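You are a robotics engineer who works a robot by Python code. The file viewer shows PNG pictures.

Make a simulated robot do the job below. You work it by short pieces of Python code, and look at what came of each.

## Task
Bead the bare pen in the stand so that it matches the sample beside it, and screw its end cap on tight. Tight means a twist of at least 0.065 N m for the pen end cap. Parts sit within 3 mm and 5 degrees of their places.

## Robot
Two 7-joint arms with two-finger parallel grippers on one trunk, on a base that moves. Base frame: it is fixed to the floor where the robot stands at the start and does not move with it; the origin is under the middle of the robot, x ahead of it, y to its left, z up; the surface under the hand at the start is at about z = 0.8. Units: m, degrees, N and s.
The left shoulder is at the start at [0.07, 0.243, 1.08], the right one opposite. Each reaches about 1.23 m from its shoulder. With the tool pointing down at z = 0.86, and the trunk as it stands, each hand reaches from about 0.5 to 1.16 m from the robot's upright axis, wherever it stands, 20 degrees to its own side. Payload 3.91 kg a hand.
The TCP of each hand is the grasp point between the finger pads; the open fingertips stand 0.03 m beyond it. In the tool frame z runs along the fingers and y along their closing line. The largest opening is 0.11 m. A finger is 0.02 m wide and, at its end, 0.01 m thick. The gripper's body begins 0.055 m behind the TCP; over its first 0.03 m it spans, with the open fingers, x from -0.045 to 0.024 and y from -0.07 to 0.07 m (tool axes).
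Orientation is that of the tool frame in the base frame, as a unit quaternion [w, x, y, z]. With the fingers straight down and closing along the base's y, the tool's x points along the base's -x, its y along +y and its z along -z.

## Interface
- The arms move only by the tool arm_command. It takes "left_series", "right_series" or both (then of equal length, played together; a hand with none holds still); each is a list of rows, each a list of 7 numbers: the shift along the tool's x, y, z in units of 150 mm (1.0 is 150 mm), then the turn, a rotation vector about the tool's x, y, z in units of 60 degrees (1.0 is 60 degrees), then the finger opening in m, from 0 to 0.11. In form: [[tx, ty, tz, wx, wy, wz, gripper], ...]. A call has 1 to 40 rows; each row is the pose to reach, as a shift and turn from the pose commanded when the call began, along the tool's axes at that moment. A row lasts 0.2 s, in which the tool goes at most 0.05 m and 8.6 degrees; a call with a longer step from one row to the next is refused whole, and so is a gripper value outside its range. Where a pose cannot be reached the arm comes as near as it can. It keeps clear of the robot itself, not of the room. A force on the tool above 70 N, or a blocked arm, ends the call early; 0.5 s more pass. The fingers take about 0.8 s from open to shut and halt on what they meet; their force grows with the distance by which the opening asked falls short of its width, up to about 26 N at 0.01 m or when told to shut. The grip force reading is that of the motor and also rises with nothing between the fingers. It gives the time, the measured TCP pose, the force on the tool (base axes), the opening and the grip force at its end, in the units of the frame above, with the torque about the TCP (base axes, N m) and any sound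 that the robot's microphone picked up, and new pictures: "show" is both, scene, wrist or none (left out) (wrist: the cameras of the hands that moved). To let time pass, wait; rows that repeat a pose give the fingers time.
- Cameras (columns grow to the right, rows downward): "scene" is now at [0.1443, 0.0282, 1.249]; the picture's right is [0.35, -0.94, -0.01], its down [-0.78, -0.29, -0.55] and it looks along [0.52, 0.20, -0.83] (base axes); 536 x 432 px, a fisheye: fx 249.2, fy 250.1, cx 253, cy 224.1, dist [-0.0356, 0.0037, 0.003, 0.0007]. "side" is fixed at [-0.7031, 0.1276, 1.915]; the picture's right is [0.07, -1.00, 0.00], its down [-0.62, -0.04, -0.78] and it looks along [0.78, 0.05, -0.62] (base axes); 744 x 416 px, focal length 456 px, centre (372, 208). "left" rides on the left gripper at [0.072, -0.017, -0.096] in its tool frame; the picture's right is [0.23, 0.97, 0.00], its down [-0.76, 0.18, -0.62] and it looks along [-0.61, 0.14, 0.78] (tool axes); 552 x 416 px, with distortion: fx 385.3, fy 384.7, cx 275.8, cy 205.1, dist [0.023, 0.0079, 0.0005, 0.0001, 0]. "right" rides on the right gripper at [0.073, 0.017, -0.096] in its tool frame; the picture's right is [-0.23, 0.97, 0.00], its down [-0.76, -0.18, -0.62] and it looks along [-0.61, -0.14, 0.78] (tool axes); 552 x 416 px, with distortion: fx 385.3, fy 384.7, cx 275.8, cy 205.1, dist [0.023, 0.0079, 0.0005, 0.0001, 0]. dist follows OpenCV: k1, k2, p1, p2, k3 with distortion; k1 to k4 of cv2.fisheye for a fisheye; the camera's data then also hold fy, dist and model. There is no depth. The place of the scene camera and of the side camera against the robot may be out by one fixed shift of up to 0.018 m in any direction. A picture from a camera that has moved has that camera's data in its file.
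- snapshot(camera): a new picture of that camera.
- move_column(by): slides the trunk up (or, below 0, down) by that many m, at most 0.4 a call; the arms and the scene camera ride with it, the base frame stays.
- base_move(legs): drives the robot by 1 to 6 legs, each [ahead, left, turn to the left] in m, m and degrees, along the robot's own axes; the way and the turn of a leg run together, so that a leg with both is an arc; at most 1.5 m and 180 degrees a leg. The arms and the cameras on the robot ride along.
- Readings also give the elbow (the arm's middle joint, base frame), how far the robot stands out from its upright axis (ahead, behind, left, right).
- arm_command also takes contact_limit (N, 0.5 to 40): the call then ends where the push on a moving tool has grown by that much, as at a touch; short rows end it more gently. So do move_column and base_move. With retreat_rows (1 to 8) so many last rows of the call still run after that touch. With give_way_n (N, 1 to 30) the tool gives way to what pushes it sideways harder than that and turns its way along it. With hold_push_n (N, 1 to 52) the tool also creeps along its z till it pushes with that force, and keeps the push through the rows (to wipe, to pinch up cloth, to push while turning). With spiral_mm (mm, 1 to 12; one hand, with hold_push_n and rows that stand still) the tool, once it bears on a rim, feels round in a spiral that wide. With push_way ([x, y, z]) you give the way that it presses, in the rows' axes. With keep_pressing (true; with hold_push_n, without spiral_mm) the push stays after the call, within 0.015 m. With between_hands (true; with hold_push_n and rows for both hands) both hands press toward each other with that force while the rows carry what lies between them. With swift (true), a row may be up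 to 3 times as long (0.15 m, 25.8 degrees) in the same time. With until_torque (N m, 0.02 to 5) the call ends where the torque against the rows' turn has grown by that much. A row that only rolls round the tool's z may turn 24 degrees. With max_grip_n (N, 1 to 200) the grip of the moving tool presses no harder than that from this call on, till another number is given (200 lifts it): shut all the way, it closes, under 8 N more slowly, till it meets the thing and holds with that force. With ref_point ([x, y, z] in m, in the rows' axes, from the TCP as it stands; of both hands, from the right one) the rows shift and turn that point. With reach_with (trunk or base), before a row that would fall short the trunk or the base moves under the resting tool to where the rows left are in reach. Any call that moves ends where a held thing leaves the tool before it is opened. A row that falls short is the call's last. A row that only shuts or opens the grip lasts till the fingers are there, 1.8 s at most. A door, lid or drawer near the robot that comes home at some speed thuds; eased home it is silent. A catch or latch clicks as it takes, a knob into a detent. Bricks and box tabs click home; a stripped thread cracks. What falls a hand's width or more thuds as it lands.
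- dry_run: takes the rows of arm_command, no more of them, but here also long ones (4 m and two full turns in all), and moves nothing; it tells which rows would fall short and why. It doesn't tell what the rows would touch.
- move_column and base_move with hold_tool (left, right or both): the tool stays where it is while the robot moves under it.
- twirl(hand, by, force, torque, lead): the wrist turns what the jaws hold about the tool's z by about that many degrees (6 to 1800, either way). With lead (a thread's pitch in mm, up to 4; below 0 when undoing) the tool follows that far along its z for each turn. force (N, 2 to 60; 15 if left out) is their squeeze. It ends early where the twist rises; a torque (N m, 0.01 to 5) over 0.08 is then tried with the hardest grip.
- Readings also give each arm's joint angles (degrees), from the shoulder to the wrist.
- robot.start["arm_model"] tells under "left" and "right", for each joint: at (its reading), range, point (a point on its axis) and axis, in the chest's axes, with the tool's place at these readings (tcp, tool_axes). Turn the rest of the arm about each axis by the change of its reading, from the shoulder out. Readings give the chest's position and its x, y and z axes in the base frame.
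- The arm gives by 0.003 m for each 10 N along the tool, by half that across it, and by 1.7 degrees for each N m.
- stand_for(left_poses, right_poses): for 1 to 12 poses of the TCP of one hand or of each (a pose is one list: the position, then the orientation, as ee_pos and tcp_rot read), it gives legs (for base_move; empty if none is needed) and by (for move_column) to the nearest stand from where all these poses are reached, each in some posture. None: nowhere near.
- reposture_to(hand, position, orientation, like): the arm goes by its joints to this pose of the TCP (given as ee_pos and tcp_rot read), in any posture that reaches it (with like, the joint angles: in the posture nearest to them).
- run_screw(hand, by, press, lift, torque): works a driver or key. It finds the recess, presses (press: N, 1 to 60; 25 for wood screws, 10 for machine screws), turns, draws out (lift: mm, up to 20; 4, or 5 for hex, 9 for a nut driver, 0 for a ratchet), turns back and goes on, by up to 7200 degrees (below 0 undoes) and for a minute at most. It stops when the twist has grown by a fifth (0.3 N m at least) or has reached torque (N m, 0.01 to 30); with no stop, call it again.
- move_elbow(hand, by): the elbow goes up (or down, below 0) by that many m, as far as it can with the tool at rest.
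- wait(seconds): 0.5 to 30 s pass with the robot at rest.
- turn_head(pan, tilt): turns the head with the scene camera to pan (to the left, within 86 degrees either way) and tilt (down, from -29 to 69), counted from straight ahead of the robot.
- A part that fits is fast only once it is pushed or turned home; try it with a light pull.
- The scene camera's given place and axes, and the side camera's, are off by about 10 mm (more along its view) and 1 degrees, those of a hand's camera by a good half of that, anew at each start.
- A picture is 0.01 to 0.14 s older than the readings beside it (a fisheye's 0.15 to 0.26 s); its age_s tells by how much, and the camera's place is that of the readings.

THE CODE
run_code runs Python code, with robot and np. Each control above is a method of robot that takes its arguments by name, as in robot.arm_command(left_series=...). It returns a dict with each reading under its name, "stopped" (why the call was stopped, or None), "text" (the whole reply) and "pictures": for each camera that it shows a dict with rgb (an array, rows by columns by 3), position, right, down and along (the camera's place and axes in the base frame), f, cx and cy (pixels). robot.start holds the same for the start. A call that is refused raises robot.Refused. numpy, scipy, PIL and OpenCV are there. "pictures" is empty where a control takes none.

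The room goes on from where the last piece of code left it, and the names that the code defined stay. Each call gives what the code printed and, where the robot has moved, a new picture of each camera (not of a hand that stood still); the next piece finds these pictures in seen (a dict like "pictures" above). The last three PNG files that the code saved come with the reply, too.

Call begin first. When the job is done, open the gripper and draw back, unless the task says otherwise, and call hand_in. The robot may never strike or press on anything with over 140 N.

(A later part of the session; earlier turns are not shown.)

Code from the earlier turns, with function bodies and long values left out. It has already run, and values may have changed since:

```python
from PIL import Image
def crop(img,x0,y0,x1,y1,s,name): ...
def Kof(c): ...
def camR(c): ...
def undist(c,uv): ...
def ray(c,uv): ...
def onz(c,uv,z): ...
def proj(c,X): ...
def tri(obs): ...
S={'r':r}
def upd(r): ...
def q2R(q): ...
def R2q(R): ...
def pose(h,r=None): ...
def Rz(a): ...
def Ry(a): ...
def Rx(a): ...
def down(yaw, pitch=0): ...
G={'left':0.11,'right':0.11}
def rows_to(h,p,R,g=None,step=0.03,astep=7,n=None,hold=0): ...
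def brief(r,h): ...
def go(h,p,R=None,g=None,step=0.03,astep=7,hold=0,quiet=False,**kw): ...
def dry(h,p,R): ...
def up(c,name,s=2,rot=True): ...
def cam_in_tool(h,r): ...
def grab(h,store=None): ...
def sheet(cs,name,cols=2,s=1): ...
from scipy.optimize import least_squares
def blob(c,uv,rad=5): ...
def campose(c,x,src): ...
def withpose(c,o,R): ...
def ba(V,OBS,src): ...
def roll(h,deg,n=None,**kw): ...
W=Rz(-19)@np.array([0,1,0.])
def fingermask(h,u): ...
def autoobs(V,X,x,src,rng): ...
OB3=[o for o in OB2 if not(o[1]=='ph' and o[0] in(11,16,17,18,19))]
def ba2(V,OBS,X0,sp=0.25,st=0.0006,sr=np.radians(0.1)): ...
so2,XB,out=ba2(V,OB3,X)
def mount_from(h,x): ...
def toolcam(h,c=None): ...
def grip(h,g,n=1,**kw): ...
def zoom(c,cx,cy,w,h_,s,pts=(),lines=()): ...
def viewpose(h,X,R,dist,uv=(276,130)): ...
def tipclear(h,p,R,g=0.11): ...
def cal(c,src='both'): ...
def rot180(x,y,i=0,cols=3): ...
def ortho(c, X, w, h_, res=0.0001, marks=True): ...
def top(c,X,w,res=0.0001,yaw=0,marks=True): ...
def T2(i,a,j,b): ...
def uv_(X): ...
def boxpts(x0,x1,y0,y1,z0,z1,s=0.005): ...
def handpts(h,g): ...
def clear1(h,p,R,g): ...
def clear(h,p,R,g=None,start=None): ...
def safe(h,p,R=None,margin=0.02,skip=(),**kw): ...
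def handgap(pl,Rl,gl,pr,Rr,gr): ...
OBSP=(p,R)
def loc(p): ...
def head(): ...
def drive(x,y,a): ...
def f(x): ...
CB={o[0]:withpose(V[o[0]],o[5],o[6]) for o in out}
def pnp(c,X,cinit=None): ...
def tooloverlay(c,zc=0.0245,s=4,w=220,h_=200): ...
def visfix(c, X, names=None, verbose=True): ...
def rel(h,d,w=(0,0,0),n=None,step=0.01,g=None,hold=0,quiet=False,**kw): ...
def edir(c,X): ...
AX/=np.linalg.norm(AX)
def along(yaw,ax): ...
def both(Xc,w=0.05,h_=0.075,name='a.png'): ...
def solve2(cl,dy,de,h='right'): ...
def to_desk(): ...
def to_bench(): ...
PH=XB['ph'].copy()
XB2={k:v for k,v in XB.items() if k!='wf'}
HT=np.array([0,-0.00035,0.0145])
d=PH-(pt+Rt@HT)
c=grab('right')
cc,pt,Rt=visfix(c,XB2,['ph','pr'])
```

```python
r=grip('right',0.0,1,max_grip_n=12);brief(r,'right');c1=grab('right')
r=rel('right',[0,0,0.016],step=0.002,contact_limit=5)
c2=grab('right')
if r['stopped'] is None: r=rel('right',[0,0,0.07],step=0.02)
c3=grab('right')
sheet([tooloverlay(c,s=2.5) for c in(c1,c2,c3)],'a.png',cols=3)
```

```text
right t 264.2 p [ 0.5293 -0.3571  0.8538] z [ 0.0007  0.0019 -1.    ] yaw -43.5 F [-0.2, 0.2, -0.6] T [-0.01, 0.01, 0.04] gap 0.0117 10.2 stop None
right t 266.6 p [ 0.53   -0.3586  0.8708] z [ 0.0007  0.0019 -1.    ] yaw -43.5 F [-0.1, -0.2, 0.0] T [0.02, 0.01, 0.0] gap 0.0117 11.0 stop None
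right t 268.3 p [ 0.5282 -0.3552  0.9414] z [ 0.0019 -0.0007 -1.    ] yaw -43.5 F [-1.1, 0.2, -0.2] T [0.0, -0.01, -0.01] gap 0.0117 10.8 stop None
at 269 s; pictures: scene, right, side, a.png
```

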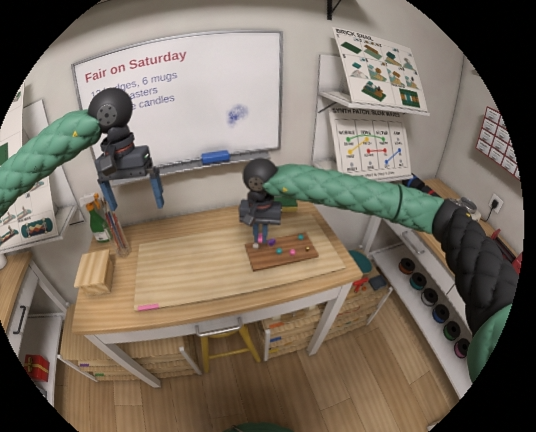

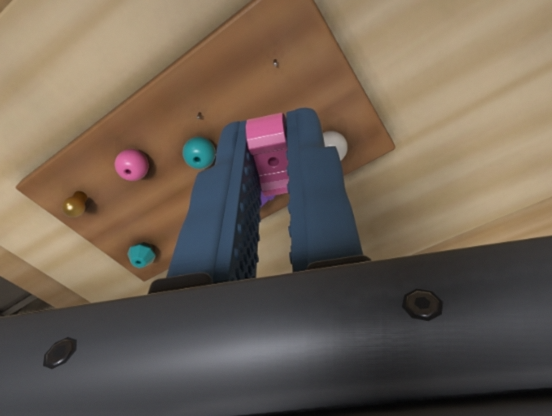

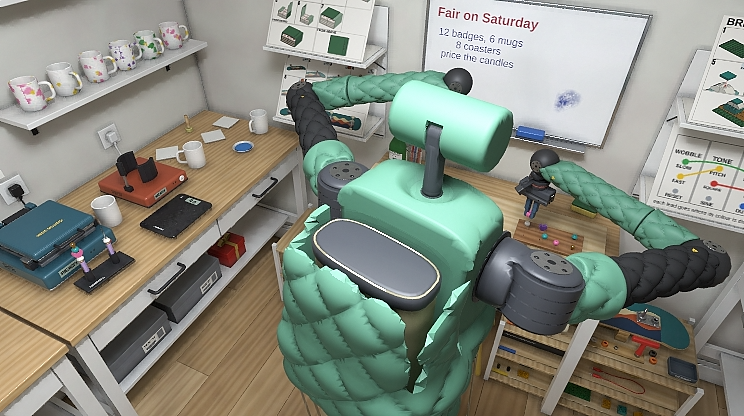

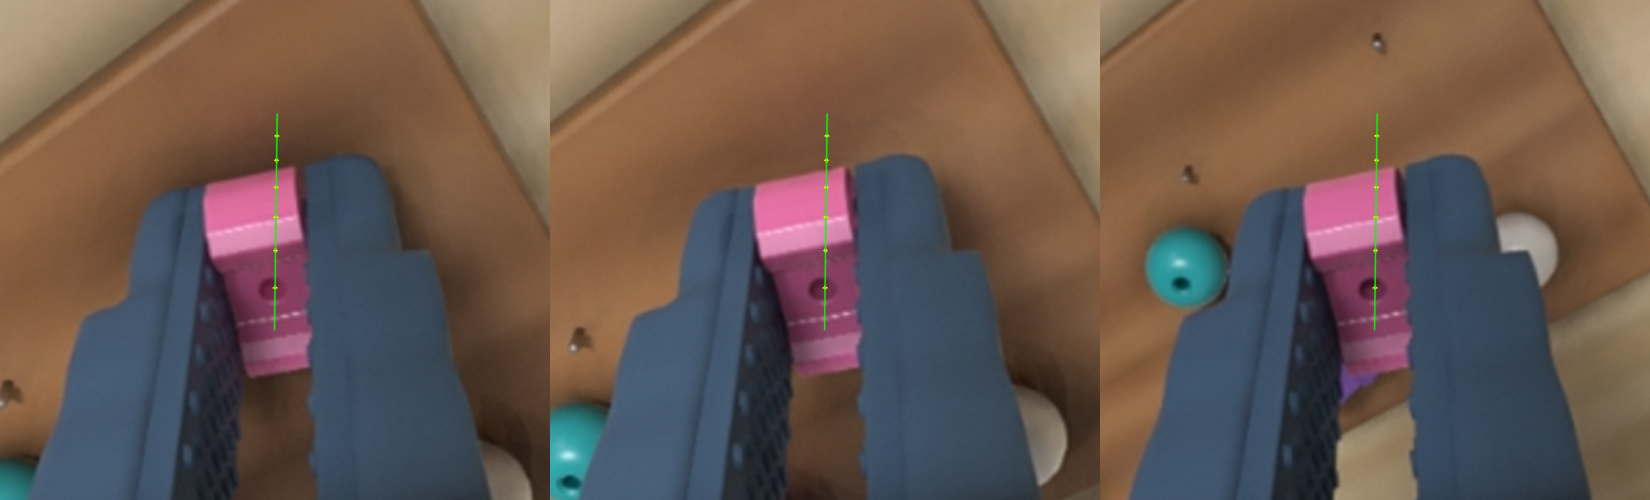

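```python
to_bench()
r=safe('left',OBSP[0]-0.06*W+[0,0,0.06],OBSP[1],quiet=True)
r=safe('left',OBSP[0],OBSP[1],margin=0.04)
TIP=np.array([0.3083,1.0216,0.9677])
Rb=along(-25.7,AX); BT=np.array([0.0003,-0.0004,0.0351])
ph=TIP+AX*0.022-Rb@BT;print(ph,handgap(*pose('left'),0.11,ph,Rb,0.02),handgap(*pose('left'),0.11,ph-AX*0.065,Rb,0.03))
r=safe('right',[0.33,1.04,1.15],Rb,quiet=True)
r=safe('right',ph+AX*0.04,Rb)
r=safe('right',ph,Rb,margin=0.012,step=0.012)
cl,cr=both(TIP+[0,0,0.005])
```

```text
drive None [-0.0478, 0.0767, 0.1]
drive None [-0.0245, 0.2797, 67.3]
right t 279.1 p [0.4416 0.7356 1.1491] z [ 0.0019  0.0005 -1.    ] yaw 27.2 F [-0.1, 0.0, -0.7] T [-0.01, 0.02, -0.02] gap 0.0117 10.3 stop None
left t 283.4 p [0.2571 0.9077 0.9968] z [ 0.3854  0.7252 -0.5707] yaw 61.9 F [0.0, -0.2, 0.5] T [0.01, -0.01, -0.01] gap 0.1099 0.0 stop None
[0.3106 1.0222 1.0248] 0.07345767365822443 0.03893173965488014
right t 287.9 p [0.3116 1.0233 1.0631] z [-0.0369  0.0001 -0.9993] yaw -25.4 F [0.4, 0.1, -0.6] T [0.0, -0.01, 0.01] gap 0.0117 10.7 stop None
right t 289.2 p [0.3124 1.0231 1.0241] z [-0.0285 -0.0078 -0.9996] yaw -26.0 F [0.1, -0.9, 0.4] T [0.0, 0.04, 0.01] gap 0.0117 10.6 stop None
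at 290 s; pictures: scene, right, left, side, a.png
```

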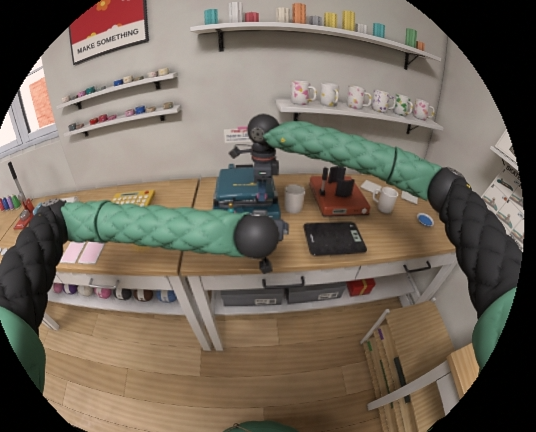

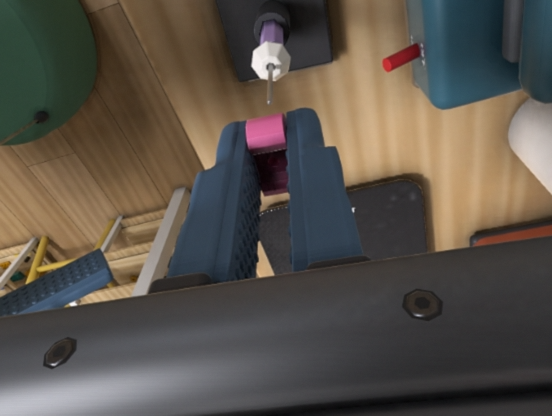

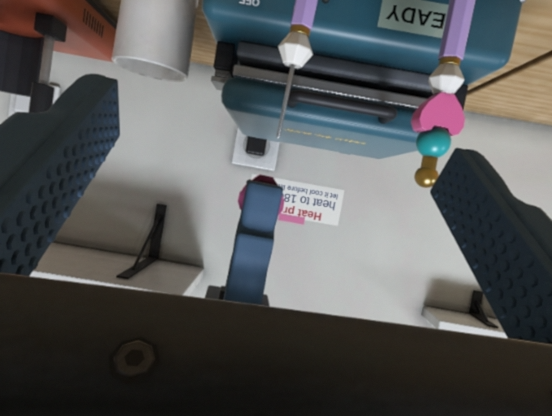

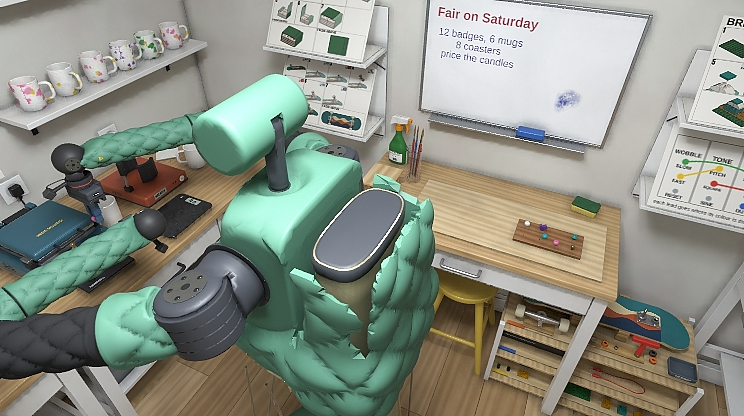

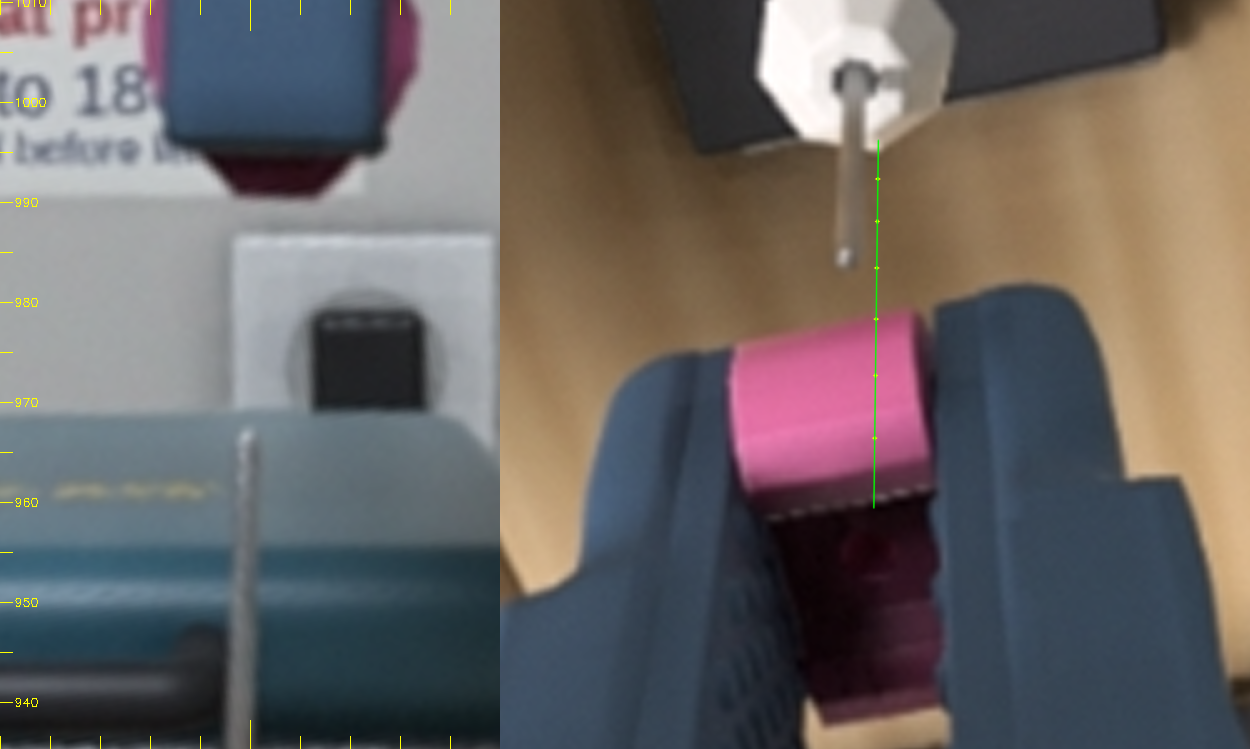

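```python
def zpix(px,py,h='right',zc=0.04,s=5,w=150,h_=150,x0=500):
    tc=toolcam(h);u=proj(tc,[[0,0,zc]])[0]
    return np.array([u[0]+(px-x0)/s-w/2,u[1]+py/s-h_/2])
def tool_on_x(uv,x,h='right'):
    o,d=ray(toolcam(h),uv);return o+d*(x-o[0])/d[0]
print(tool_on_x(zpix(846,262),0.0026),tool_on_x(zpix(855,80),0.0026),tool_on_x(zpix(868,545),0.0003))
t=tool_on_x(zpix(846,262),0.0026)
d=solve2(cl,t[1]+0.0004,-0.00226);print(d)
r=rel('right',d-AX*0.019,contact_limit=3)
cl,cr=both(TIP+[0,0,0.0])
```

```text
[ 0.0026 -0.002   0.0563] [ 0.0026 -0.0018  0.1007] [ 0.0003 -0.0003  0.0147]
[-0.0026 -0.0005  0.    ]
right t 291.4 p [0.3085 1.0225 1.0051] z [-0.0285 -0.0078 -0.9996] yaw -26.0 F [0.2, -0.8, -0.5] T [0.01, -0.02, -0.02] gap 0.0117 10.0 stop None
at 292 s; pictures: scene, right, side, a.png
```

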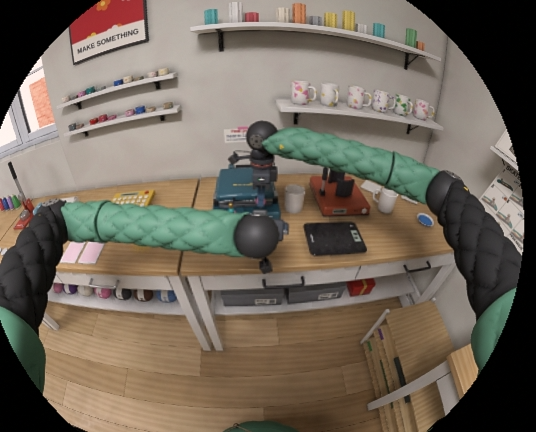

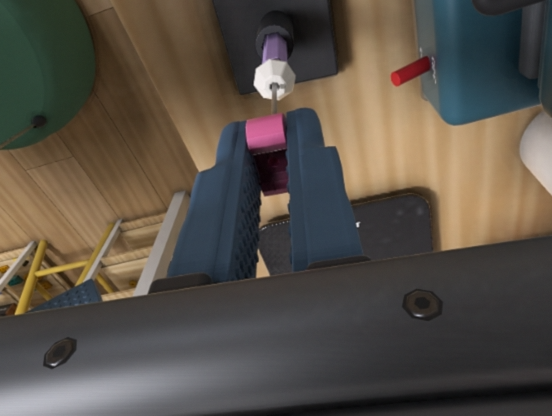

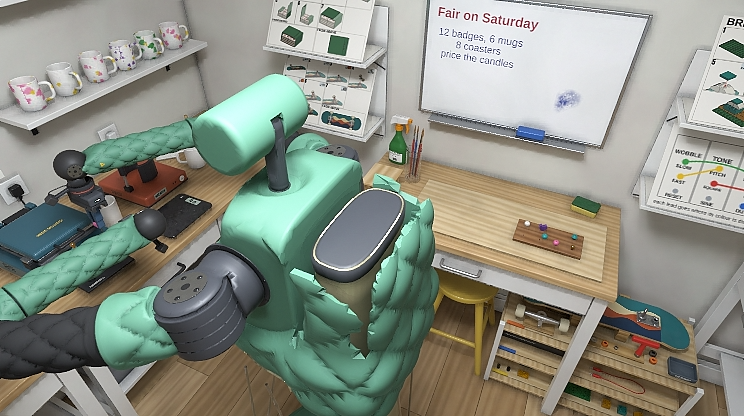

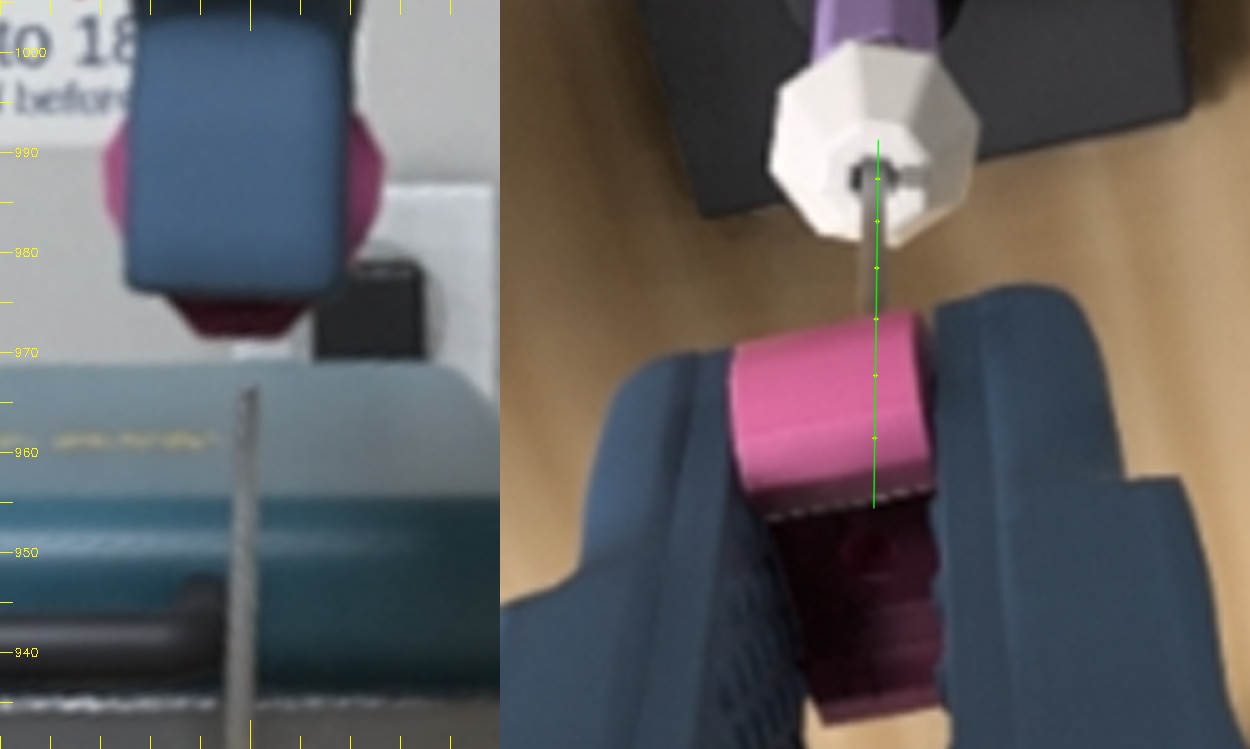

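```python
def feel(d,depth,h='right',first=0.003,limit=2.5,step=0.0015,ax=None):
    ax=AX if ax is None else ax
    p,R=pose(h);pts=[np.array(d)-ax*first]
    n=int(np.ceil((depth-first)/step))
    pts+=[np.array(d)-ax*(first+(depth-first)*(i+1)/n) for i in range(n)]
    rows=[[float(v) for v in [*(R.T@q/0.15),0,0,0,G[h]]] for q in pts]
    r=upd(robot.arm_command(**{h+'_series':rows},contact_limit=limit));brief(r,h);return r
r=feel(solve2(cl,-0.0001,0.0006),0.010,first=0.001)
cl,cr=both(TIP+[0,0,0.0]);brief(S['r'],'right')
```

```text
right t 294.5 p [0.3078 1.0229 0.9956] z [-0.0285 -0.0078 -0.9996] yaw -26.0 F [0.0, -0.6, -0.9] T [0.02, 0.0, 0.0] gap 0.0117 10.0 stop None
right t 295.5 p [0.3078 1.0229 0.9956] z [-0.0285 -0.0078 -0.9996] yaw -26.0 F [0.1, 0.4, -0.4] T [-0.03, 0.02, -0.04] gap 0.0117 10.1 stop None
at 295 s; pictures: scene, right, side, a.png
```

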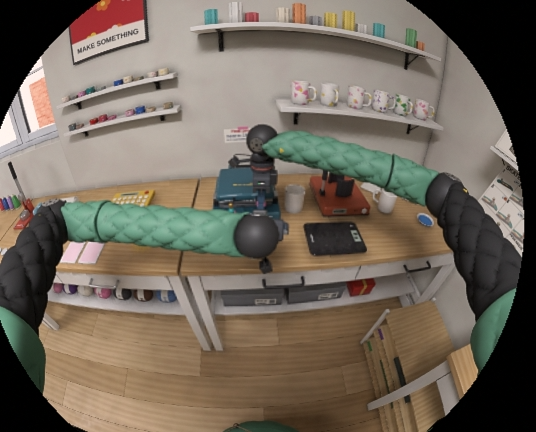

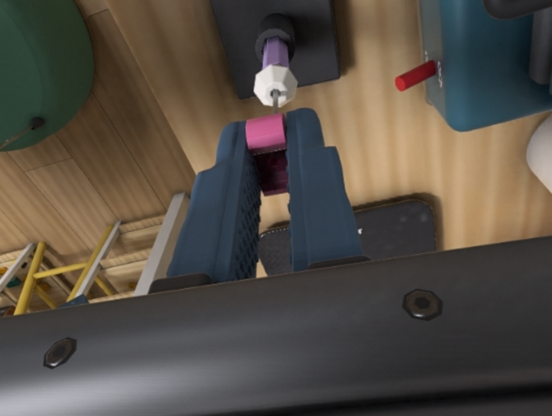

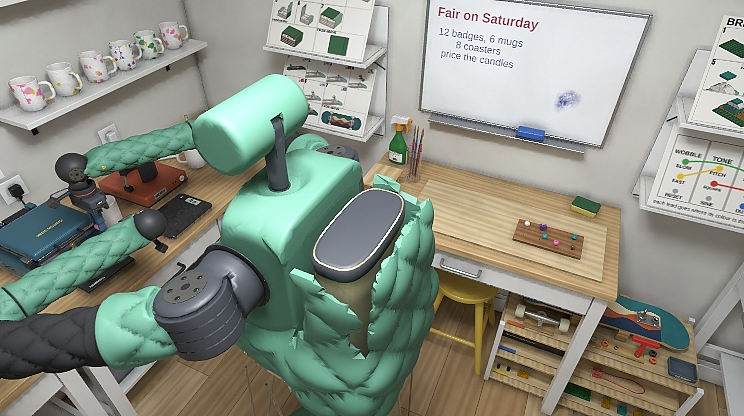

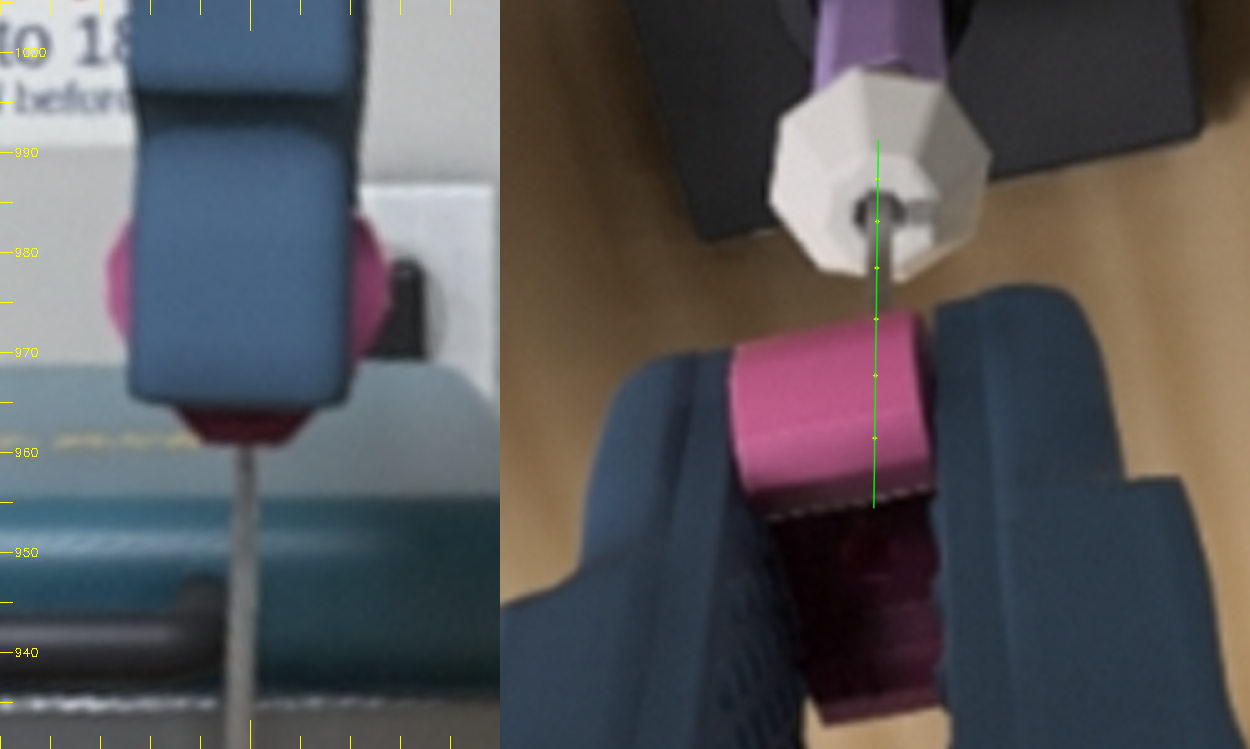

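```python
p,R=pose('right');print(clear('right',p-AX*0.038,R,0.03))
r=feel(solve2(cl,0.0003,0.0001),0.036,first=0.003,limit=3,step=0.003)
cl,cr=both(TIP+[0,0,-0.03]);brief(S['r'],'right')
```

```text
{'sample': 0.055, 'bare': 0.006, 'hot': 0.036, 'sw': 0.069}
right t 298.2 p [0.307  1.0219 0.9617] z [-0.0285 -0.0078 -0.9996] yaw -26.0 F [0.5, 0.3, 0.5] T [-0.02, 0.0, 0.02] gap 0.0117 10.3 stop None
right t 299.3 p [0.3084 1.0214 0.9592] z [-0.0304 -0.0073 -0.9995] yaw -26.0 F [-1.3, 0.9, 0.2] T [-0.03, 0.01, 0.02] gap 0.0117 10.0 stop None
at 299 s; pictures: scene, right, side, a.png
```

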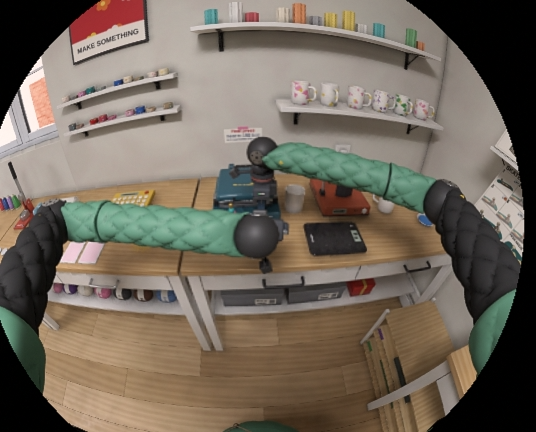

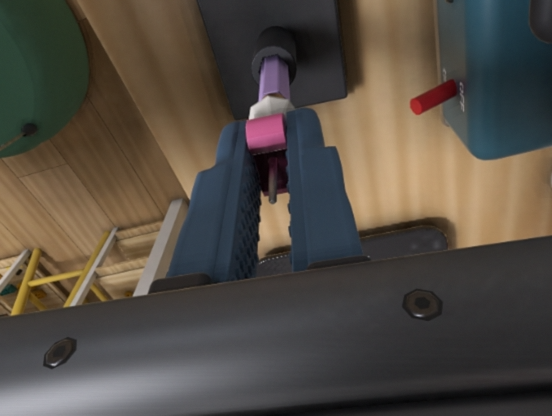

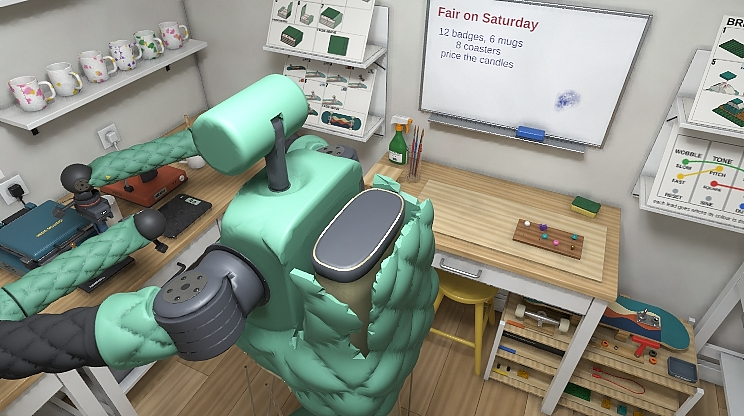

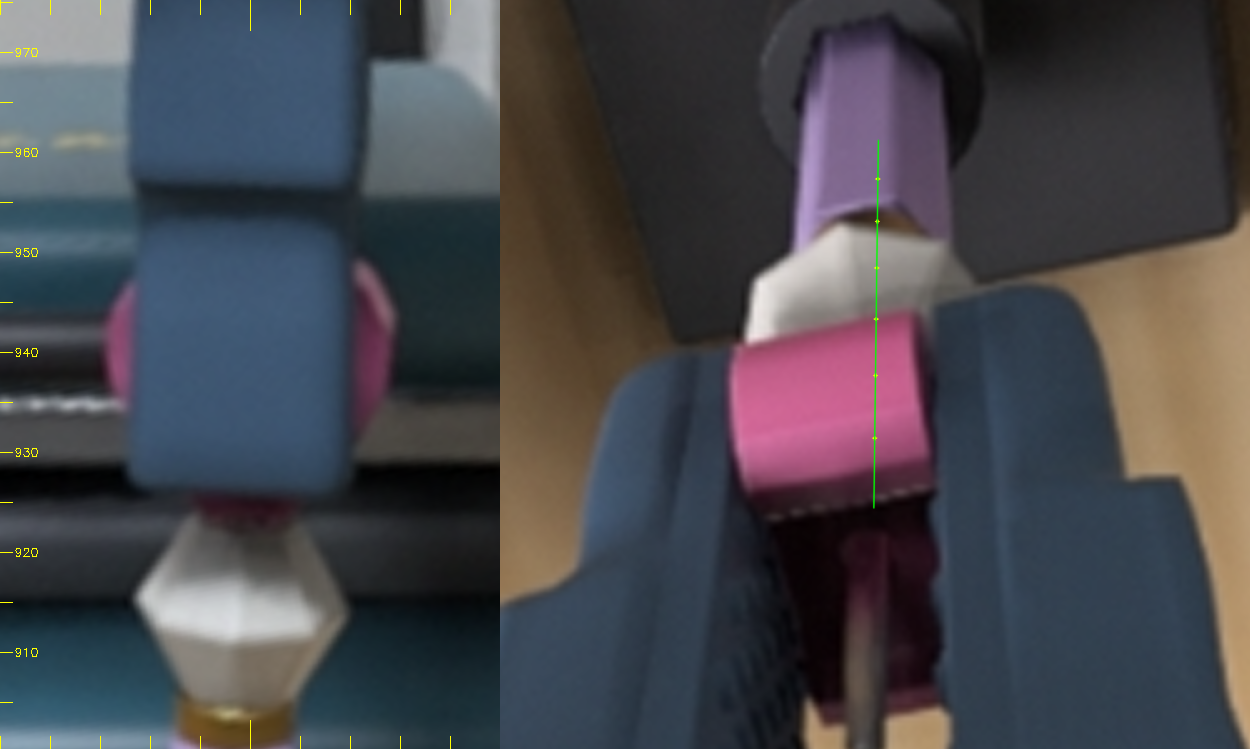

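```python
r=grip('right',0.028,2);brief(r,'right')
r=rel('right',AX*0.08,step=0.01,contact_limit=4)
cr=cal(grab('right'))
r=rel('right',[0,0,0.08],step=0.03)
cl=cal(grab('left'))
sheet([ortho(cl,[0.308,1.0215,0.935],0.04,0.11,0.000125),ortho(cl,[0.222,1.06,0.935],0.04,0.11,0.000125)],'a.png',cols=2)
Image.fromarray(top(cr,[0.3075,1.0215,0.946],0.07,0.0001,-25.7)).save('b.png')
```

```text
right t 300.0 p [0.3085 1.0216 0.9596] z [-0.0304 -0.0073 -0.9995] yaw -26.0 F [-0.4, 0.0, -0.3] T [-0.03, 0.0, -0.01] gap 0.0276 0.1 stop None
right t 303.6 p [0.3094 1.0226 1.0393] z [-0.0304 -0.0073 -0.9995] yaw -26.0 F [0.2, 0.4, -0.3] T [0.01, 0.02, 0.04] gap 0.0276 0.1 stop None
right t 305.2 p [0.31   1.0222 1.1191] z [-0.0304 -0.0073 -0.9995] yaw -26.0 F [-0.8, -0.3, 0.4] T [0.0, 0.01, 0.05] gap 0.0276 0.0 stop None
at 306 s; pictures: scene, right, side, a.png, b.png
```

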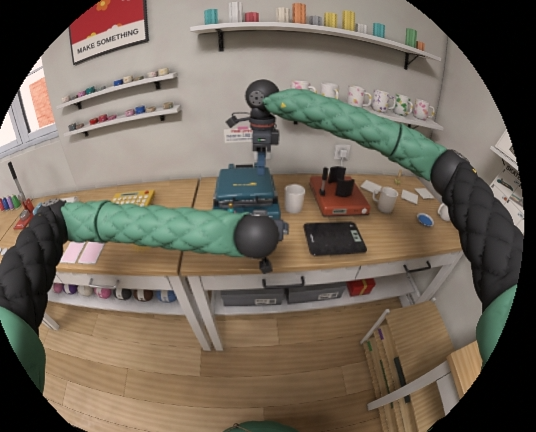

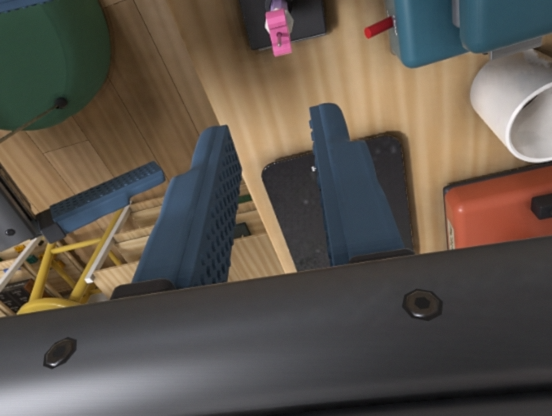

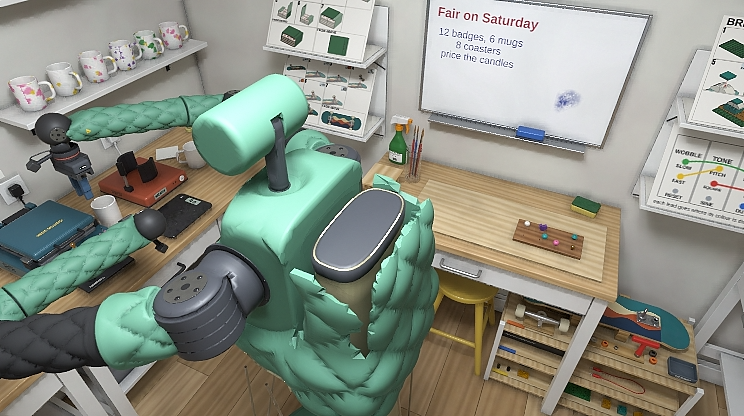

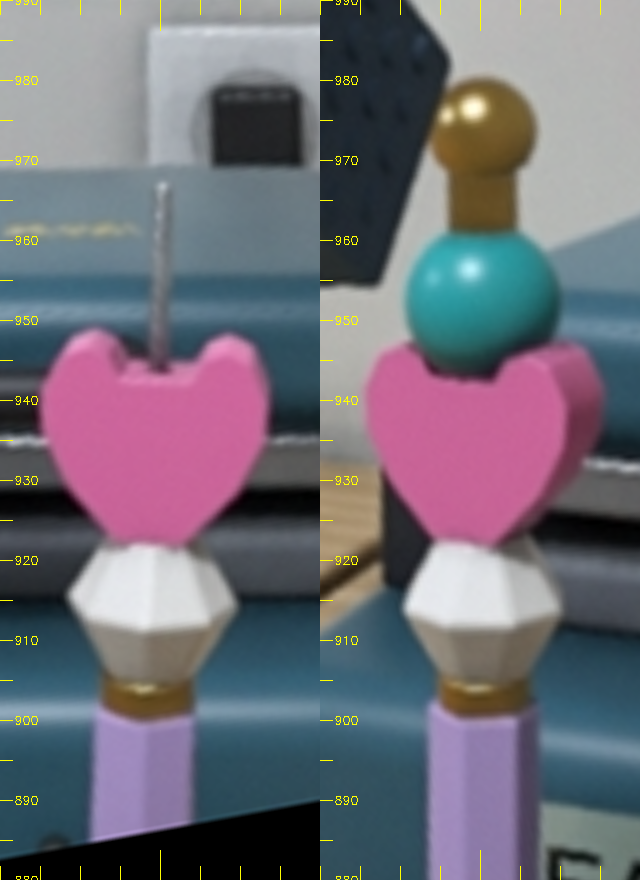

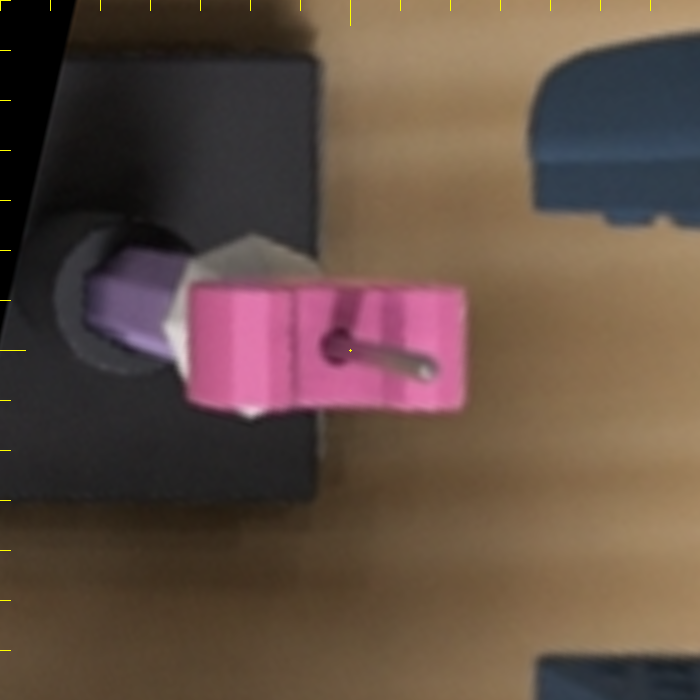

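```python
to_desk()
TR=XB['tr'].copy();XB2={k:v for k,v in XB.items() if k not in('wf','ph')}
r=safe('right',[TR[0]-0.02,TR[1],1.03],down(-25),quiet=True)
r=safe('right',[TR[0],TR[1],0.925],down(-25),g=0.034,margin=0.02)
r=rel('right',np.array([TR[0],TR[1],0.885])-pose('right')[0],step=0.012,contact_limit=4)
c=grab('right');print({n:proj(cal(c),p)[0] for n,p in XB2.items()})
Image.fromarray(np.hstack([tooloverlay(c,s=3.5),top(cal(c),TR-[0,0,0.009],0.07,0.0001,-25)[:700]])).save('a.png')
```

```text
drive None [-0.0191, 0.2809, -0.0]
drive None [-0.0522, 0.0832, -35.2]
right t 324.6 p [ 0.5208 -0.4289  0.9254] z [-0.0004 -0.002  -1.    ] yaw -24.7 F [-0.1, -0.2, 0.4] T [-0.01, 0.02, -0.03] gap 0.0337 0.1 stop None
right t 326.6 p [ 0.5194 -0.4283  0.885 ] z [-0.0004 -0.002  -1.    ] yaw -24.7 F [0.6, 0.2, 0.5] T [0.0, -0.01, -0.03] gap 0.0337 0.0 stop None
{'pr': array([162.7142, 106.1271]), 'pu': array([331.1236, 199.2544]), 'tf': array([116.0654, 241.2252]), 'tr': array([275.7181, 119.8051]), 'wr': array([456.0292, 167.5412])}
at 327 s; pictures: scene, right, left, side, a.png
```

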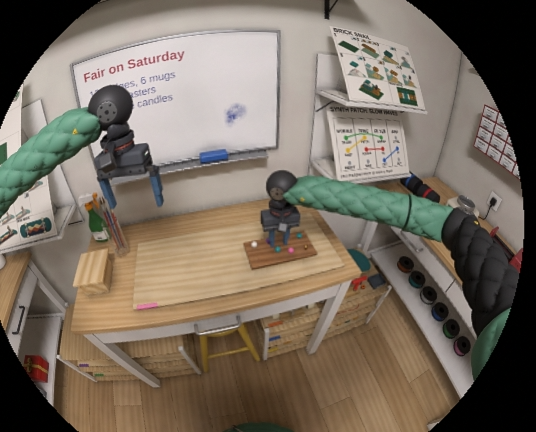

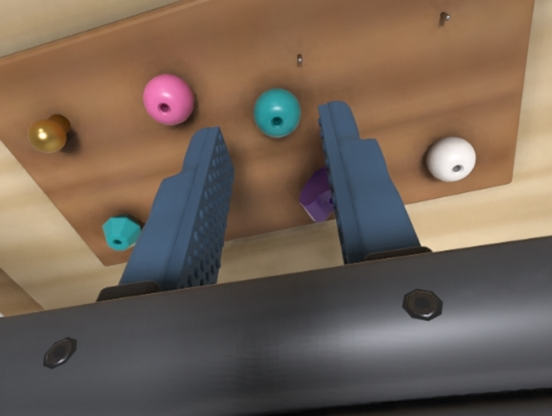

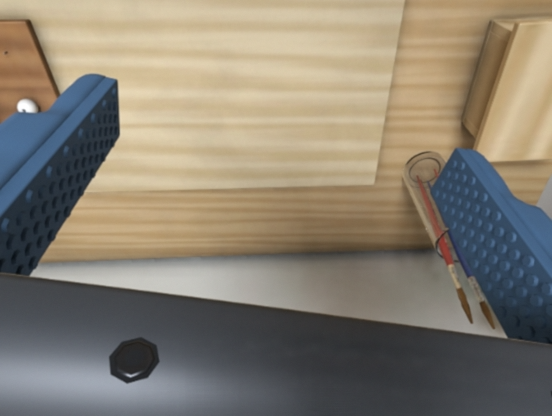

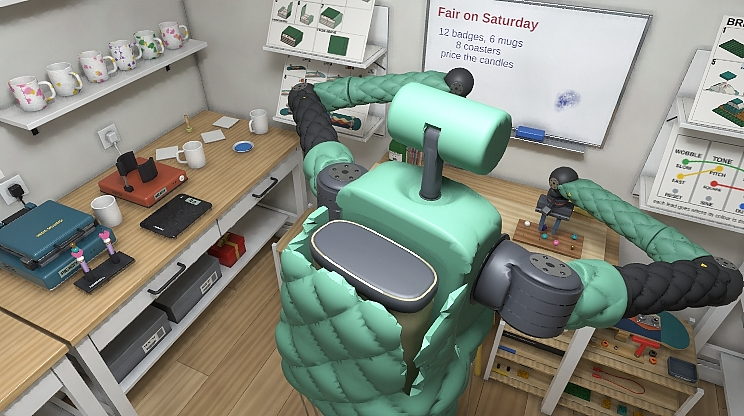

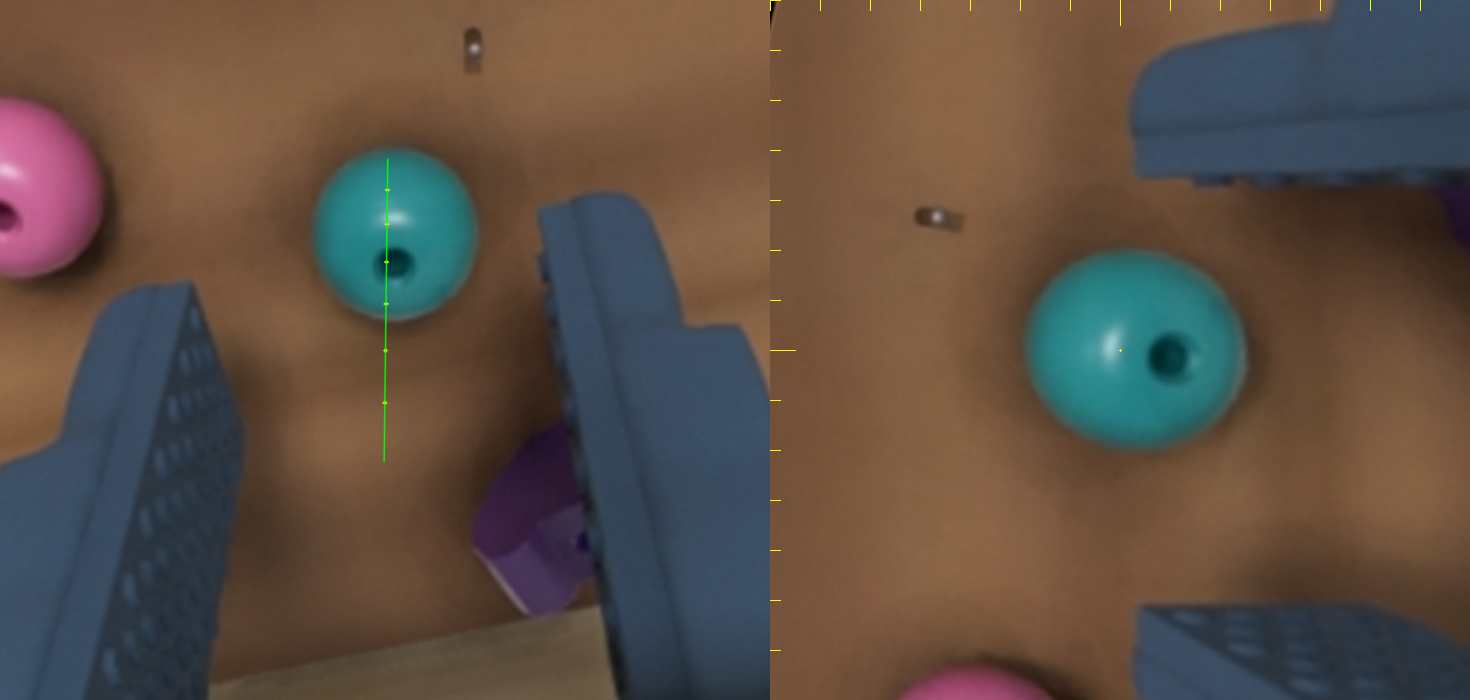

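```python
from scipy.ndimage import map_coordinates
def sphere_rays(c,X,Rad,feat,rng=0.0025,n=48):
    o=np.array(c['position']);d=X-o;L=np.linalg.norm(d);d/=L;a=np.cross(d,[0,0,1.]);a/=np.linalg.norm(a);b=np.cross(d,a)
    F=feat(c['rgb'].astype(float));out=[];rs=np.linspace(Rad-rng,Rad+rng,41)
    for th in np.linspace(0,2*np.pi,n,endpoint=False):
        e=a*np.cos(th)+b*np.sin(th);uv=proj(c,X+rs[:,None]*e)
        if uv.min()<1 or uv[:,0].max()>550: continue
        v=map_coordinates(F,[uv[:,1],uv[:,0]],order=1);g=-np.gradient(v);k=g.argmax()
        if k<3 or k>37: continue
        w=np.clip(g-0.5*g[k],0,None)*(abs(np.arange(41)-k)<8);rr=(w*rs).sum()/w.sum()
        q=X+rr*e-o;out.append((o,q/np.linalg.norm(q)))
    return out
def fitsphere(cams,X,Rad,feat,fixR=False):
    for it in range(2):
        rays=[r_ for c in cams for r_ in sphere_rays(c,X,Rad,feat)]
        O=np.array([r_[0] for r_ in rays]);D=np.array([r_[1] for r_ in rays])
        so=least_squares(lambda x:np.linalg.norm(np.cross(x[:3]-O,D),axis=1)-(Rad if fixR else x[3]),[*X,Rad],loss='cauchy',f_scale=0.0002,x_scale=0.001)
        X=so.x[:3];Rad=Rad if fixR else so.x[3]
    return X,Rad,np.median(np.abs(so.fun))
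fteal=lambda I:(I[...,1]-I[...,0])
fpink=lambda I:(I[...,0]-I[...,1]+I[...,2]-I[...,1])
for n,ft in(('tr',fteal),('pr',fpink)):
    cams=[CB[i] for i,m,u in OB3 if m==n]
    Xs,Rs,e=fitsphere(cams,XB[n]-[0,0,0.009],0.01,ft);print(n,len(cams),Xs,Rs,e,'hole-centre mm',(XB[n]-Xs)*1e3)
    if n=='tr': TRC=Xs
```

```text
tr 21 [ 0.5199 -0.428   0.8302] 0.009507047153420323 7.578424887539487e-05 hole-centre mm [-0.0922  0.0538  7.6837]
pr 22 [ 0.4887 -0.4597  0.8301] 0.009695457406873166 9.89807541794379e-05 hole-centre mm [-0.136   0.1147  7.798 ]
at 327 s; pictures: none, as the robot has not moved
```

```python
CT=np.array([0,-0.0004,0.0245])
cc,pt,Rt=visfix(c,XB2,['tr','pr','wr']);print('bead in tool',Rt.T@(TRC-pt),Rt[:,2])
d=TRC-(pt+Rt@CT);print(d)
r=rel('right',[d[0],d[1],d[2]+0.008],step=0.008,contact_limit=4)
c=grab('right');cc,pt,Rt=visfix(c,XB2,['tr','pr','wr']);print('bead in tool',Rt.T@(TRC-pt),Rt[:,2])
d=TRC-(pt+Rt@CT);print(d)
r=rel('right',[d[0]*0.6,d[1]*0.6,d[2]],step=0.004,contact_limit=4)
c=grab('right');cc,pt,Rt=visfix(c,XB2,['tr','pr','wr']);print('bead in tool',Rt.T@(TRC-pt),Rt[:,2])
Image.fromarray(tooloverlay(c,s=3.5)).save('a.png')
```

```text
visfix ['pr', 'tr', 'wr'] shift mm [-0.4472 -0.0868 -0.0389] res 0.1510941241304096 tcp [ 0.5185 -0.428   0.8845] read [ 0.5195 -0.4281  0.8852]
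bead in tool [-0.0013  0.0006  0.0543] [-0.0004 -0.0019 -1.    ]
[ 0.0016  0.0003 -0.0298]
right t 328.5 p [ 0.5197 -0.4277  0.8617] z [-0.0004 -0.002  -1.    ] yaw -24.7 F [-0.2, 0.1, -0.3] T [0.02, -0.01, 0.01] gap 0.0337 0.1 stop None
visfix ['pr', 'tr', 'wr'] shift mm [ 0.1572 -0.188   0.6145] res 0.10813536965486037 tcp [ 0.5201 -0.4279  0.8627] read [ 0.5197 -0.4277  0.8617]
bead in tool [ 0.0001 -0.0001  0.0325] [-0.0004 -0.0013 -1.    ]
[ 0.0001  0.0003 -0.008 ]
right t 329.8 p [ 0.5208 -0.4275  0.8545] z [-0.0004 -0.002  -1.    ] yaw -24.7 F [0.2, 0.2, 0.3] T [0.01, -0.02, 0.0] gap 0.0337 0.0 stop None
visfix ['pr', 'tr', 'wr'] shift mm [-0.2033 -0.4956  0.2106] res 0.11353492453744707 tcp [ 0.5204 -0.4277  0.8544] read [ 0.5207 -0.4272  0.8546]
bead in tool [ 0.0003 -0.0005  0.0242] [ 0.     -0.0002 -1.    ]
at 330 s; pictures: scene, right, side, a.png
```

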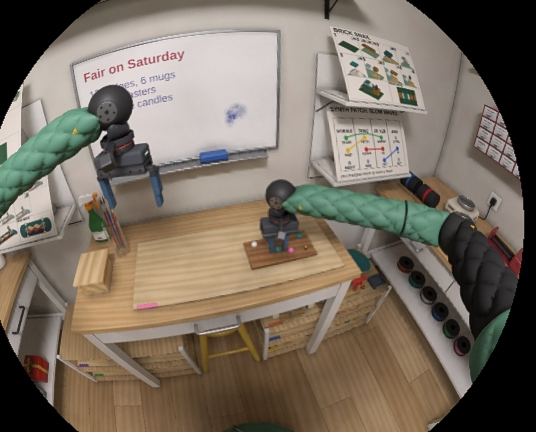

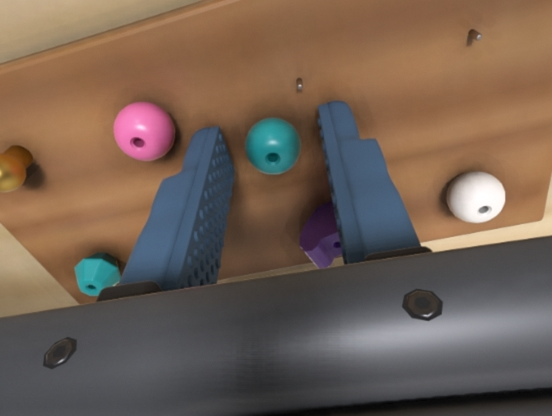

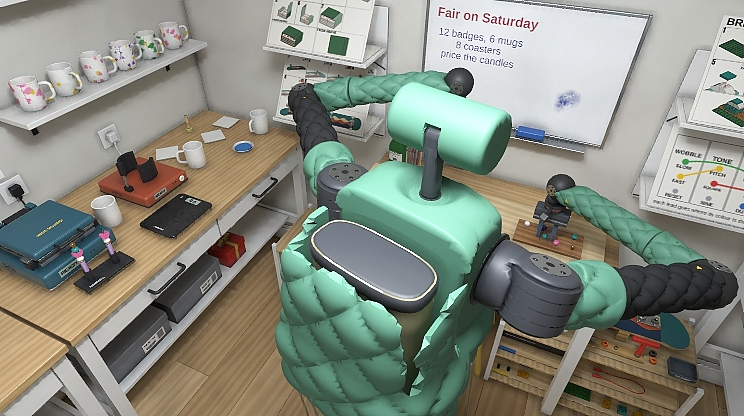

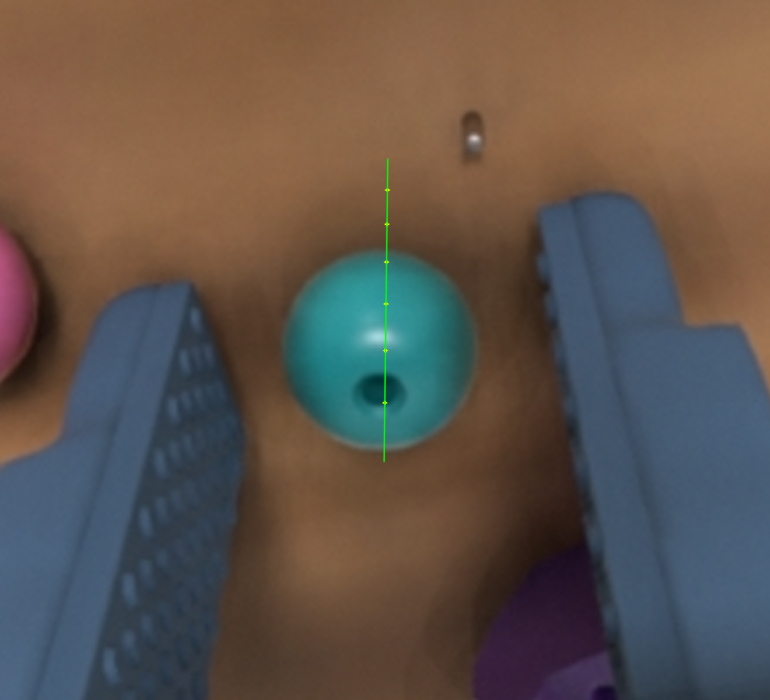

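```python
c0=c
r=grip('right',0.0,1,max_grip_n=12);brief(r,'right');c1=grab('right')
r=rel('right',[0,0,0.015],step=0.003,contact_limit=5)
if r['stopped'] is None: r=rel('right',[0,0,0.07],step=0.02)
c3=grab('right')
sheet([tooloverlay(c,s=5,w=110,h_=110) for c in(c0,c1,c3)],'a.png',cols=3)
```

```text
right t 331.8 p [ 0.5207 -0.4276  0.8545] z [-0.0011  0.0043 -1.    ] yaw -24.8 F [0.5, 0.3, 0.7] T [-0.02, 0.0, -0.01] gap 0.0184 9.8 stop None
right t 333.7 p [ 0.5199 -0.4269  0.8697] z [-0.0011  0.0043 -1.    ] yaw -24.8 F [0.4, -0.2, -0.6] T [-0.03, 0.01, 0.0] gap 0.0184 10.7 stop None
right t 334.8 p [ 0.5209 -0.4269  0.9398] z [-0.0011  0.0043 -1.    ] yaw -24.8 F [0.4, -0.5, -0.3] T [-0.02, 0.0, 0.03] gap 0.0184 10.3 stop None
at 335 s; pictures: scene, right, side, a.png
```

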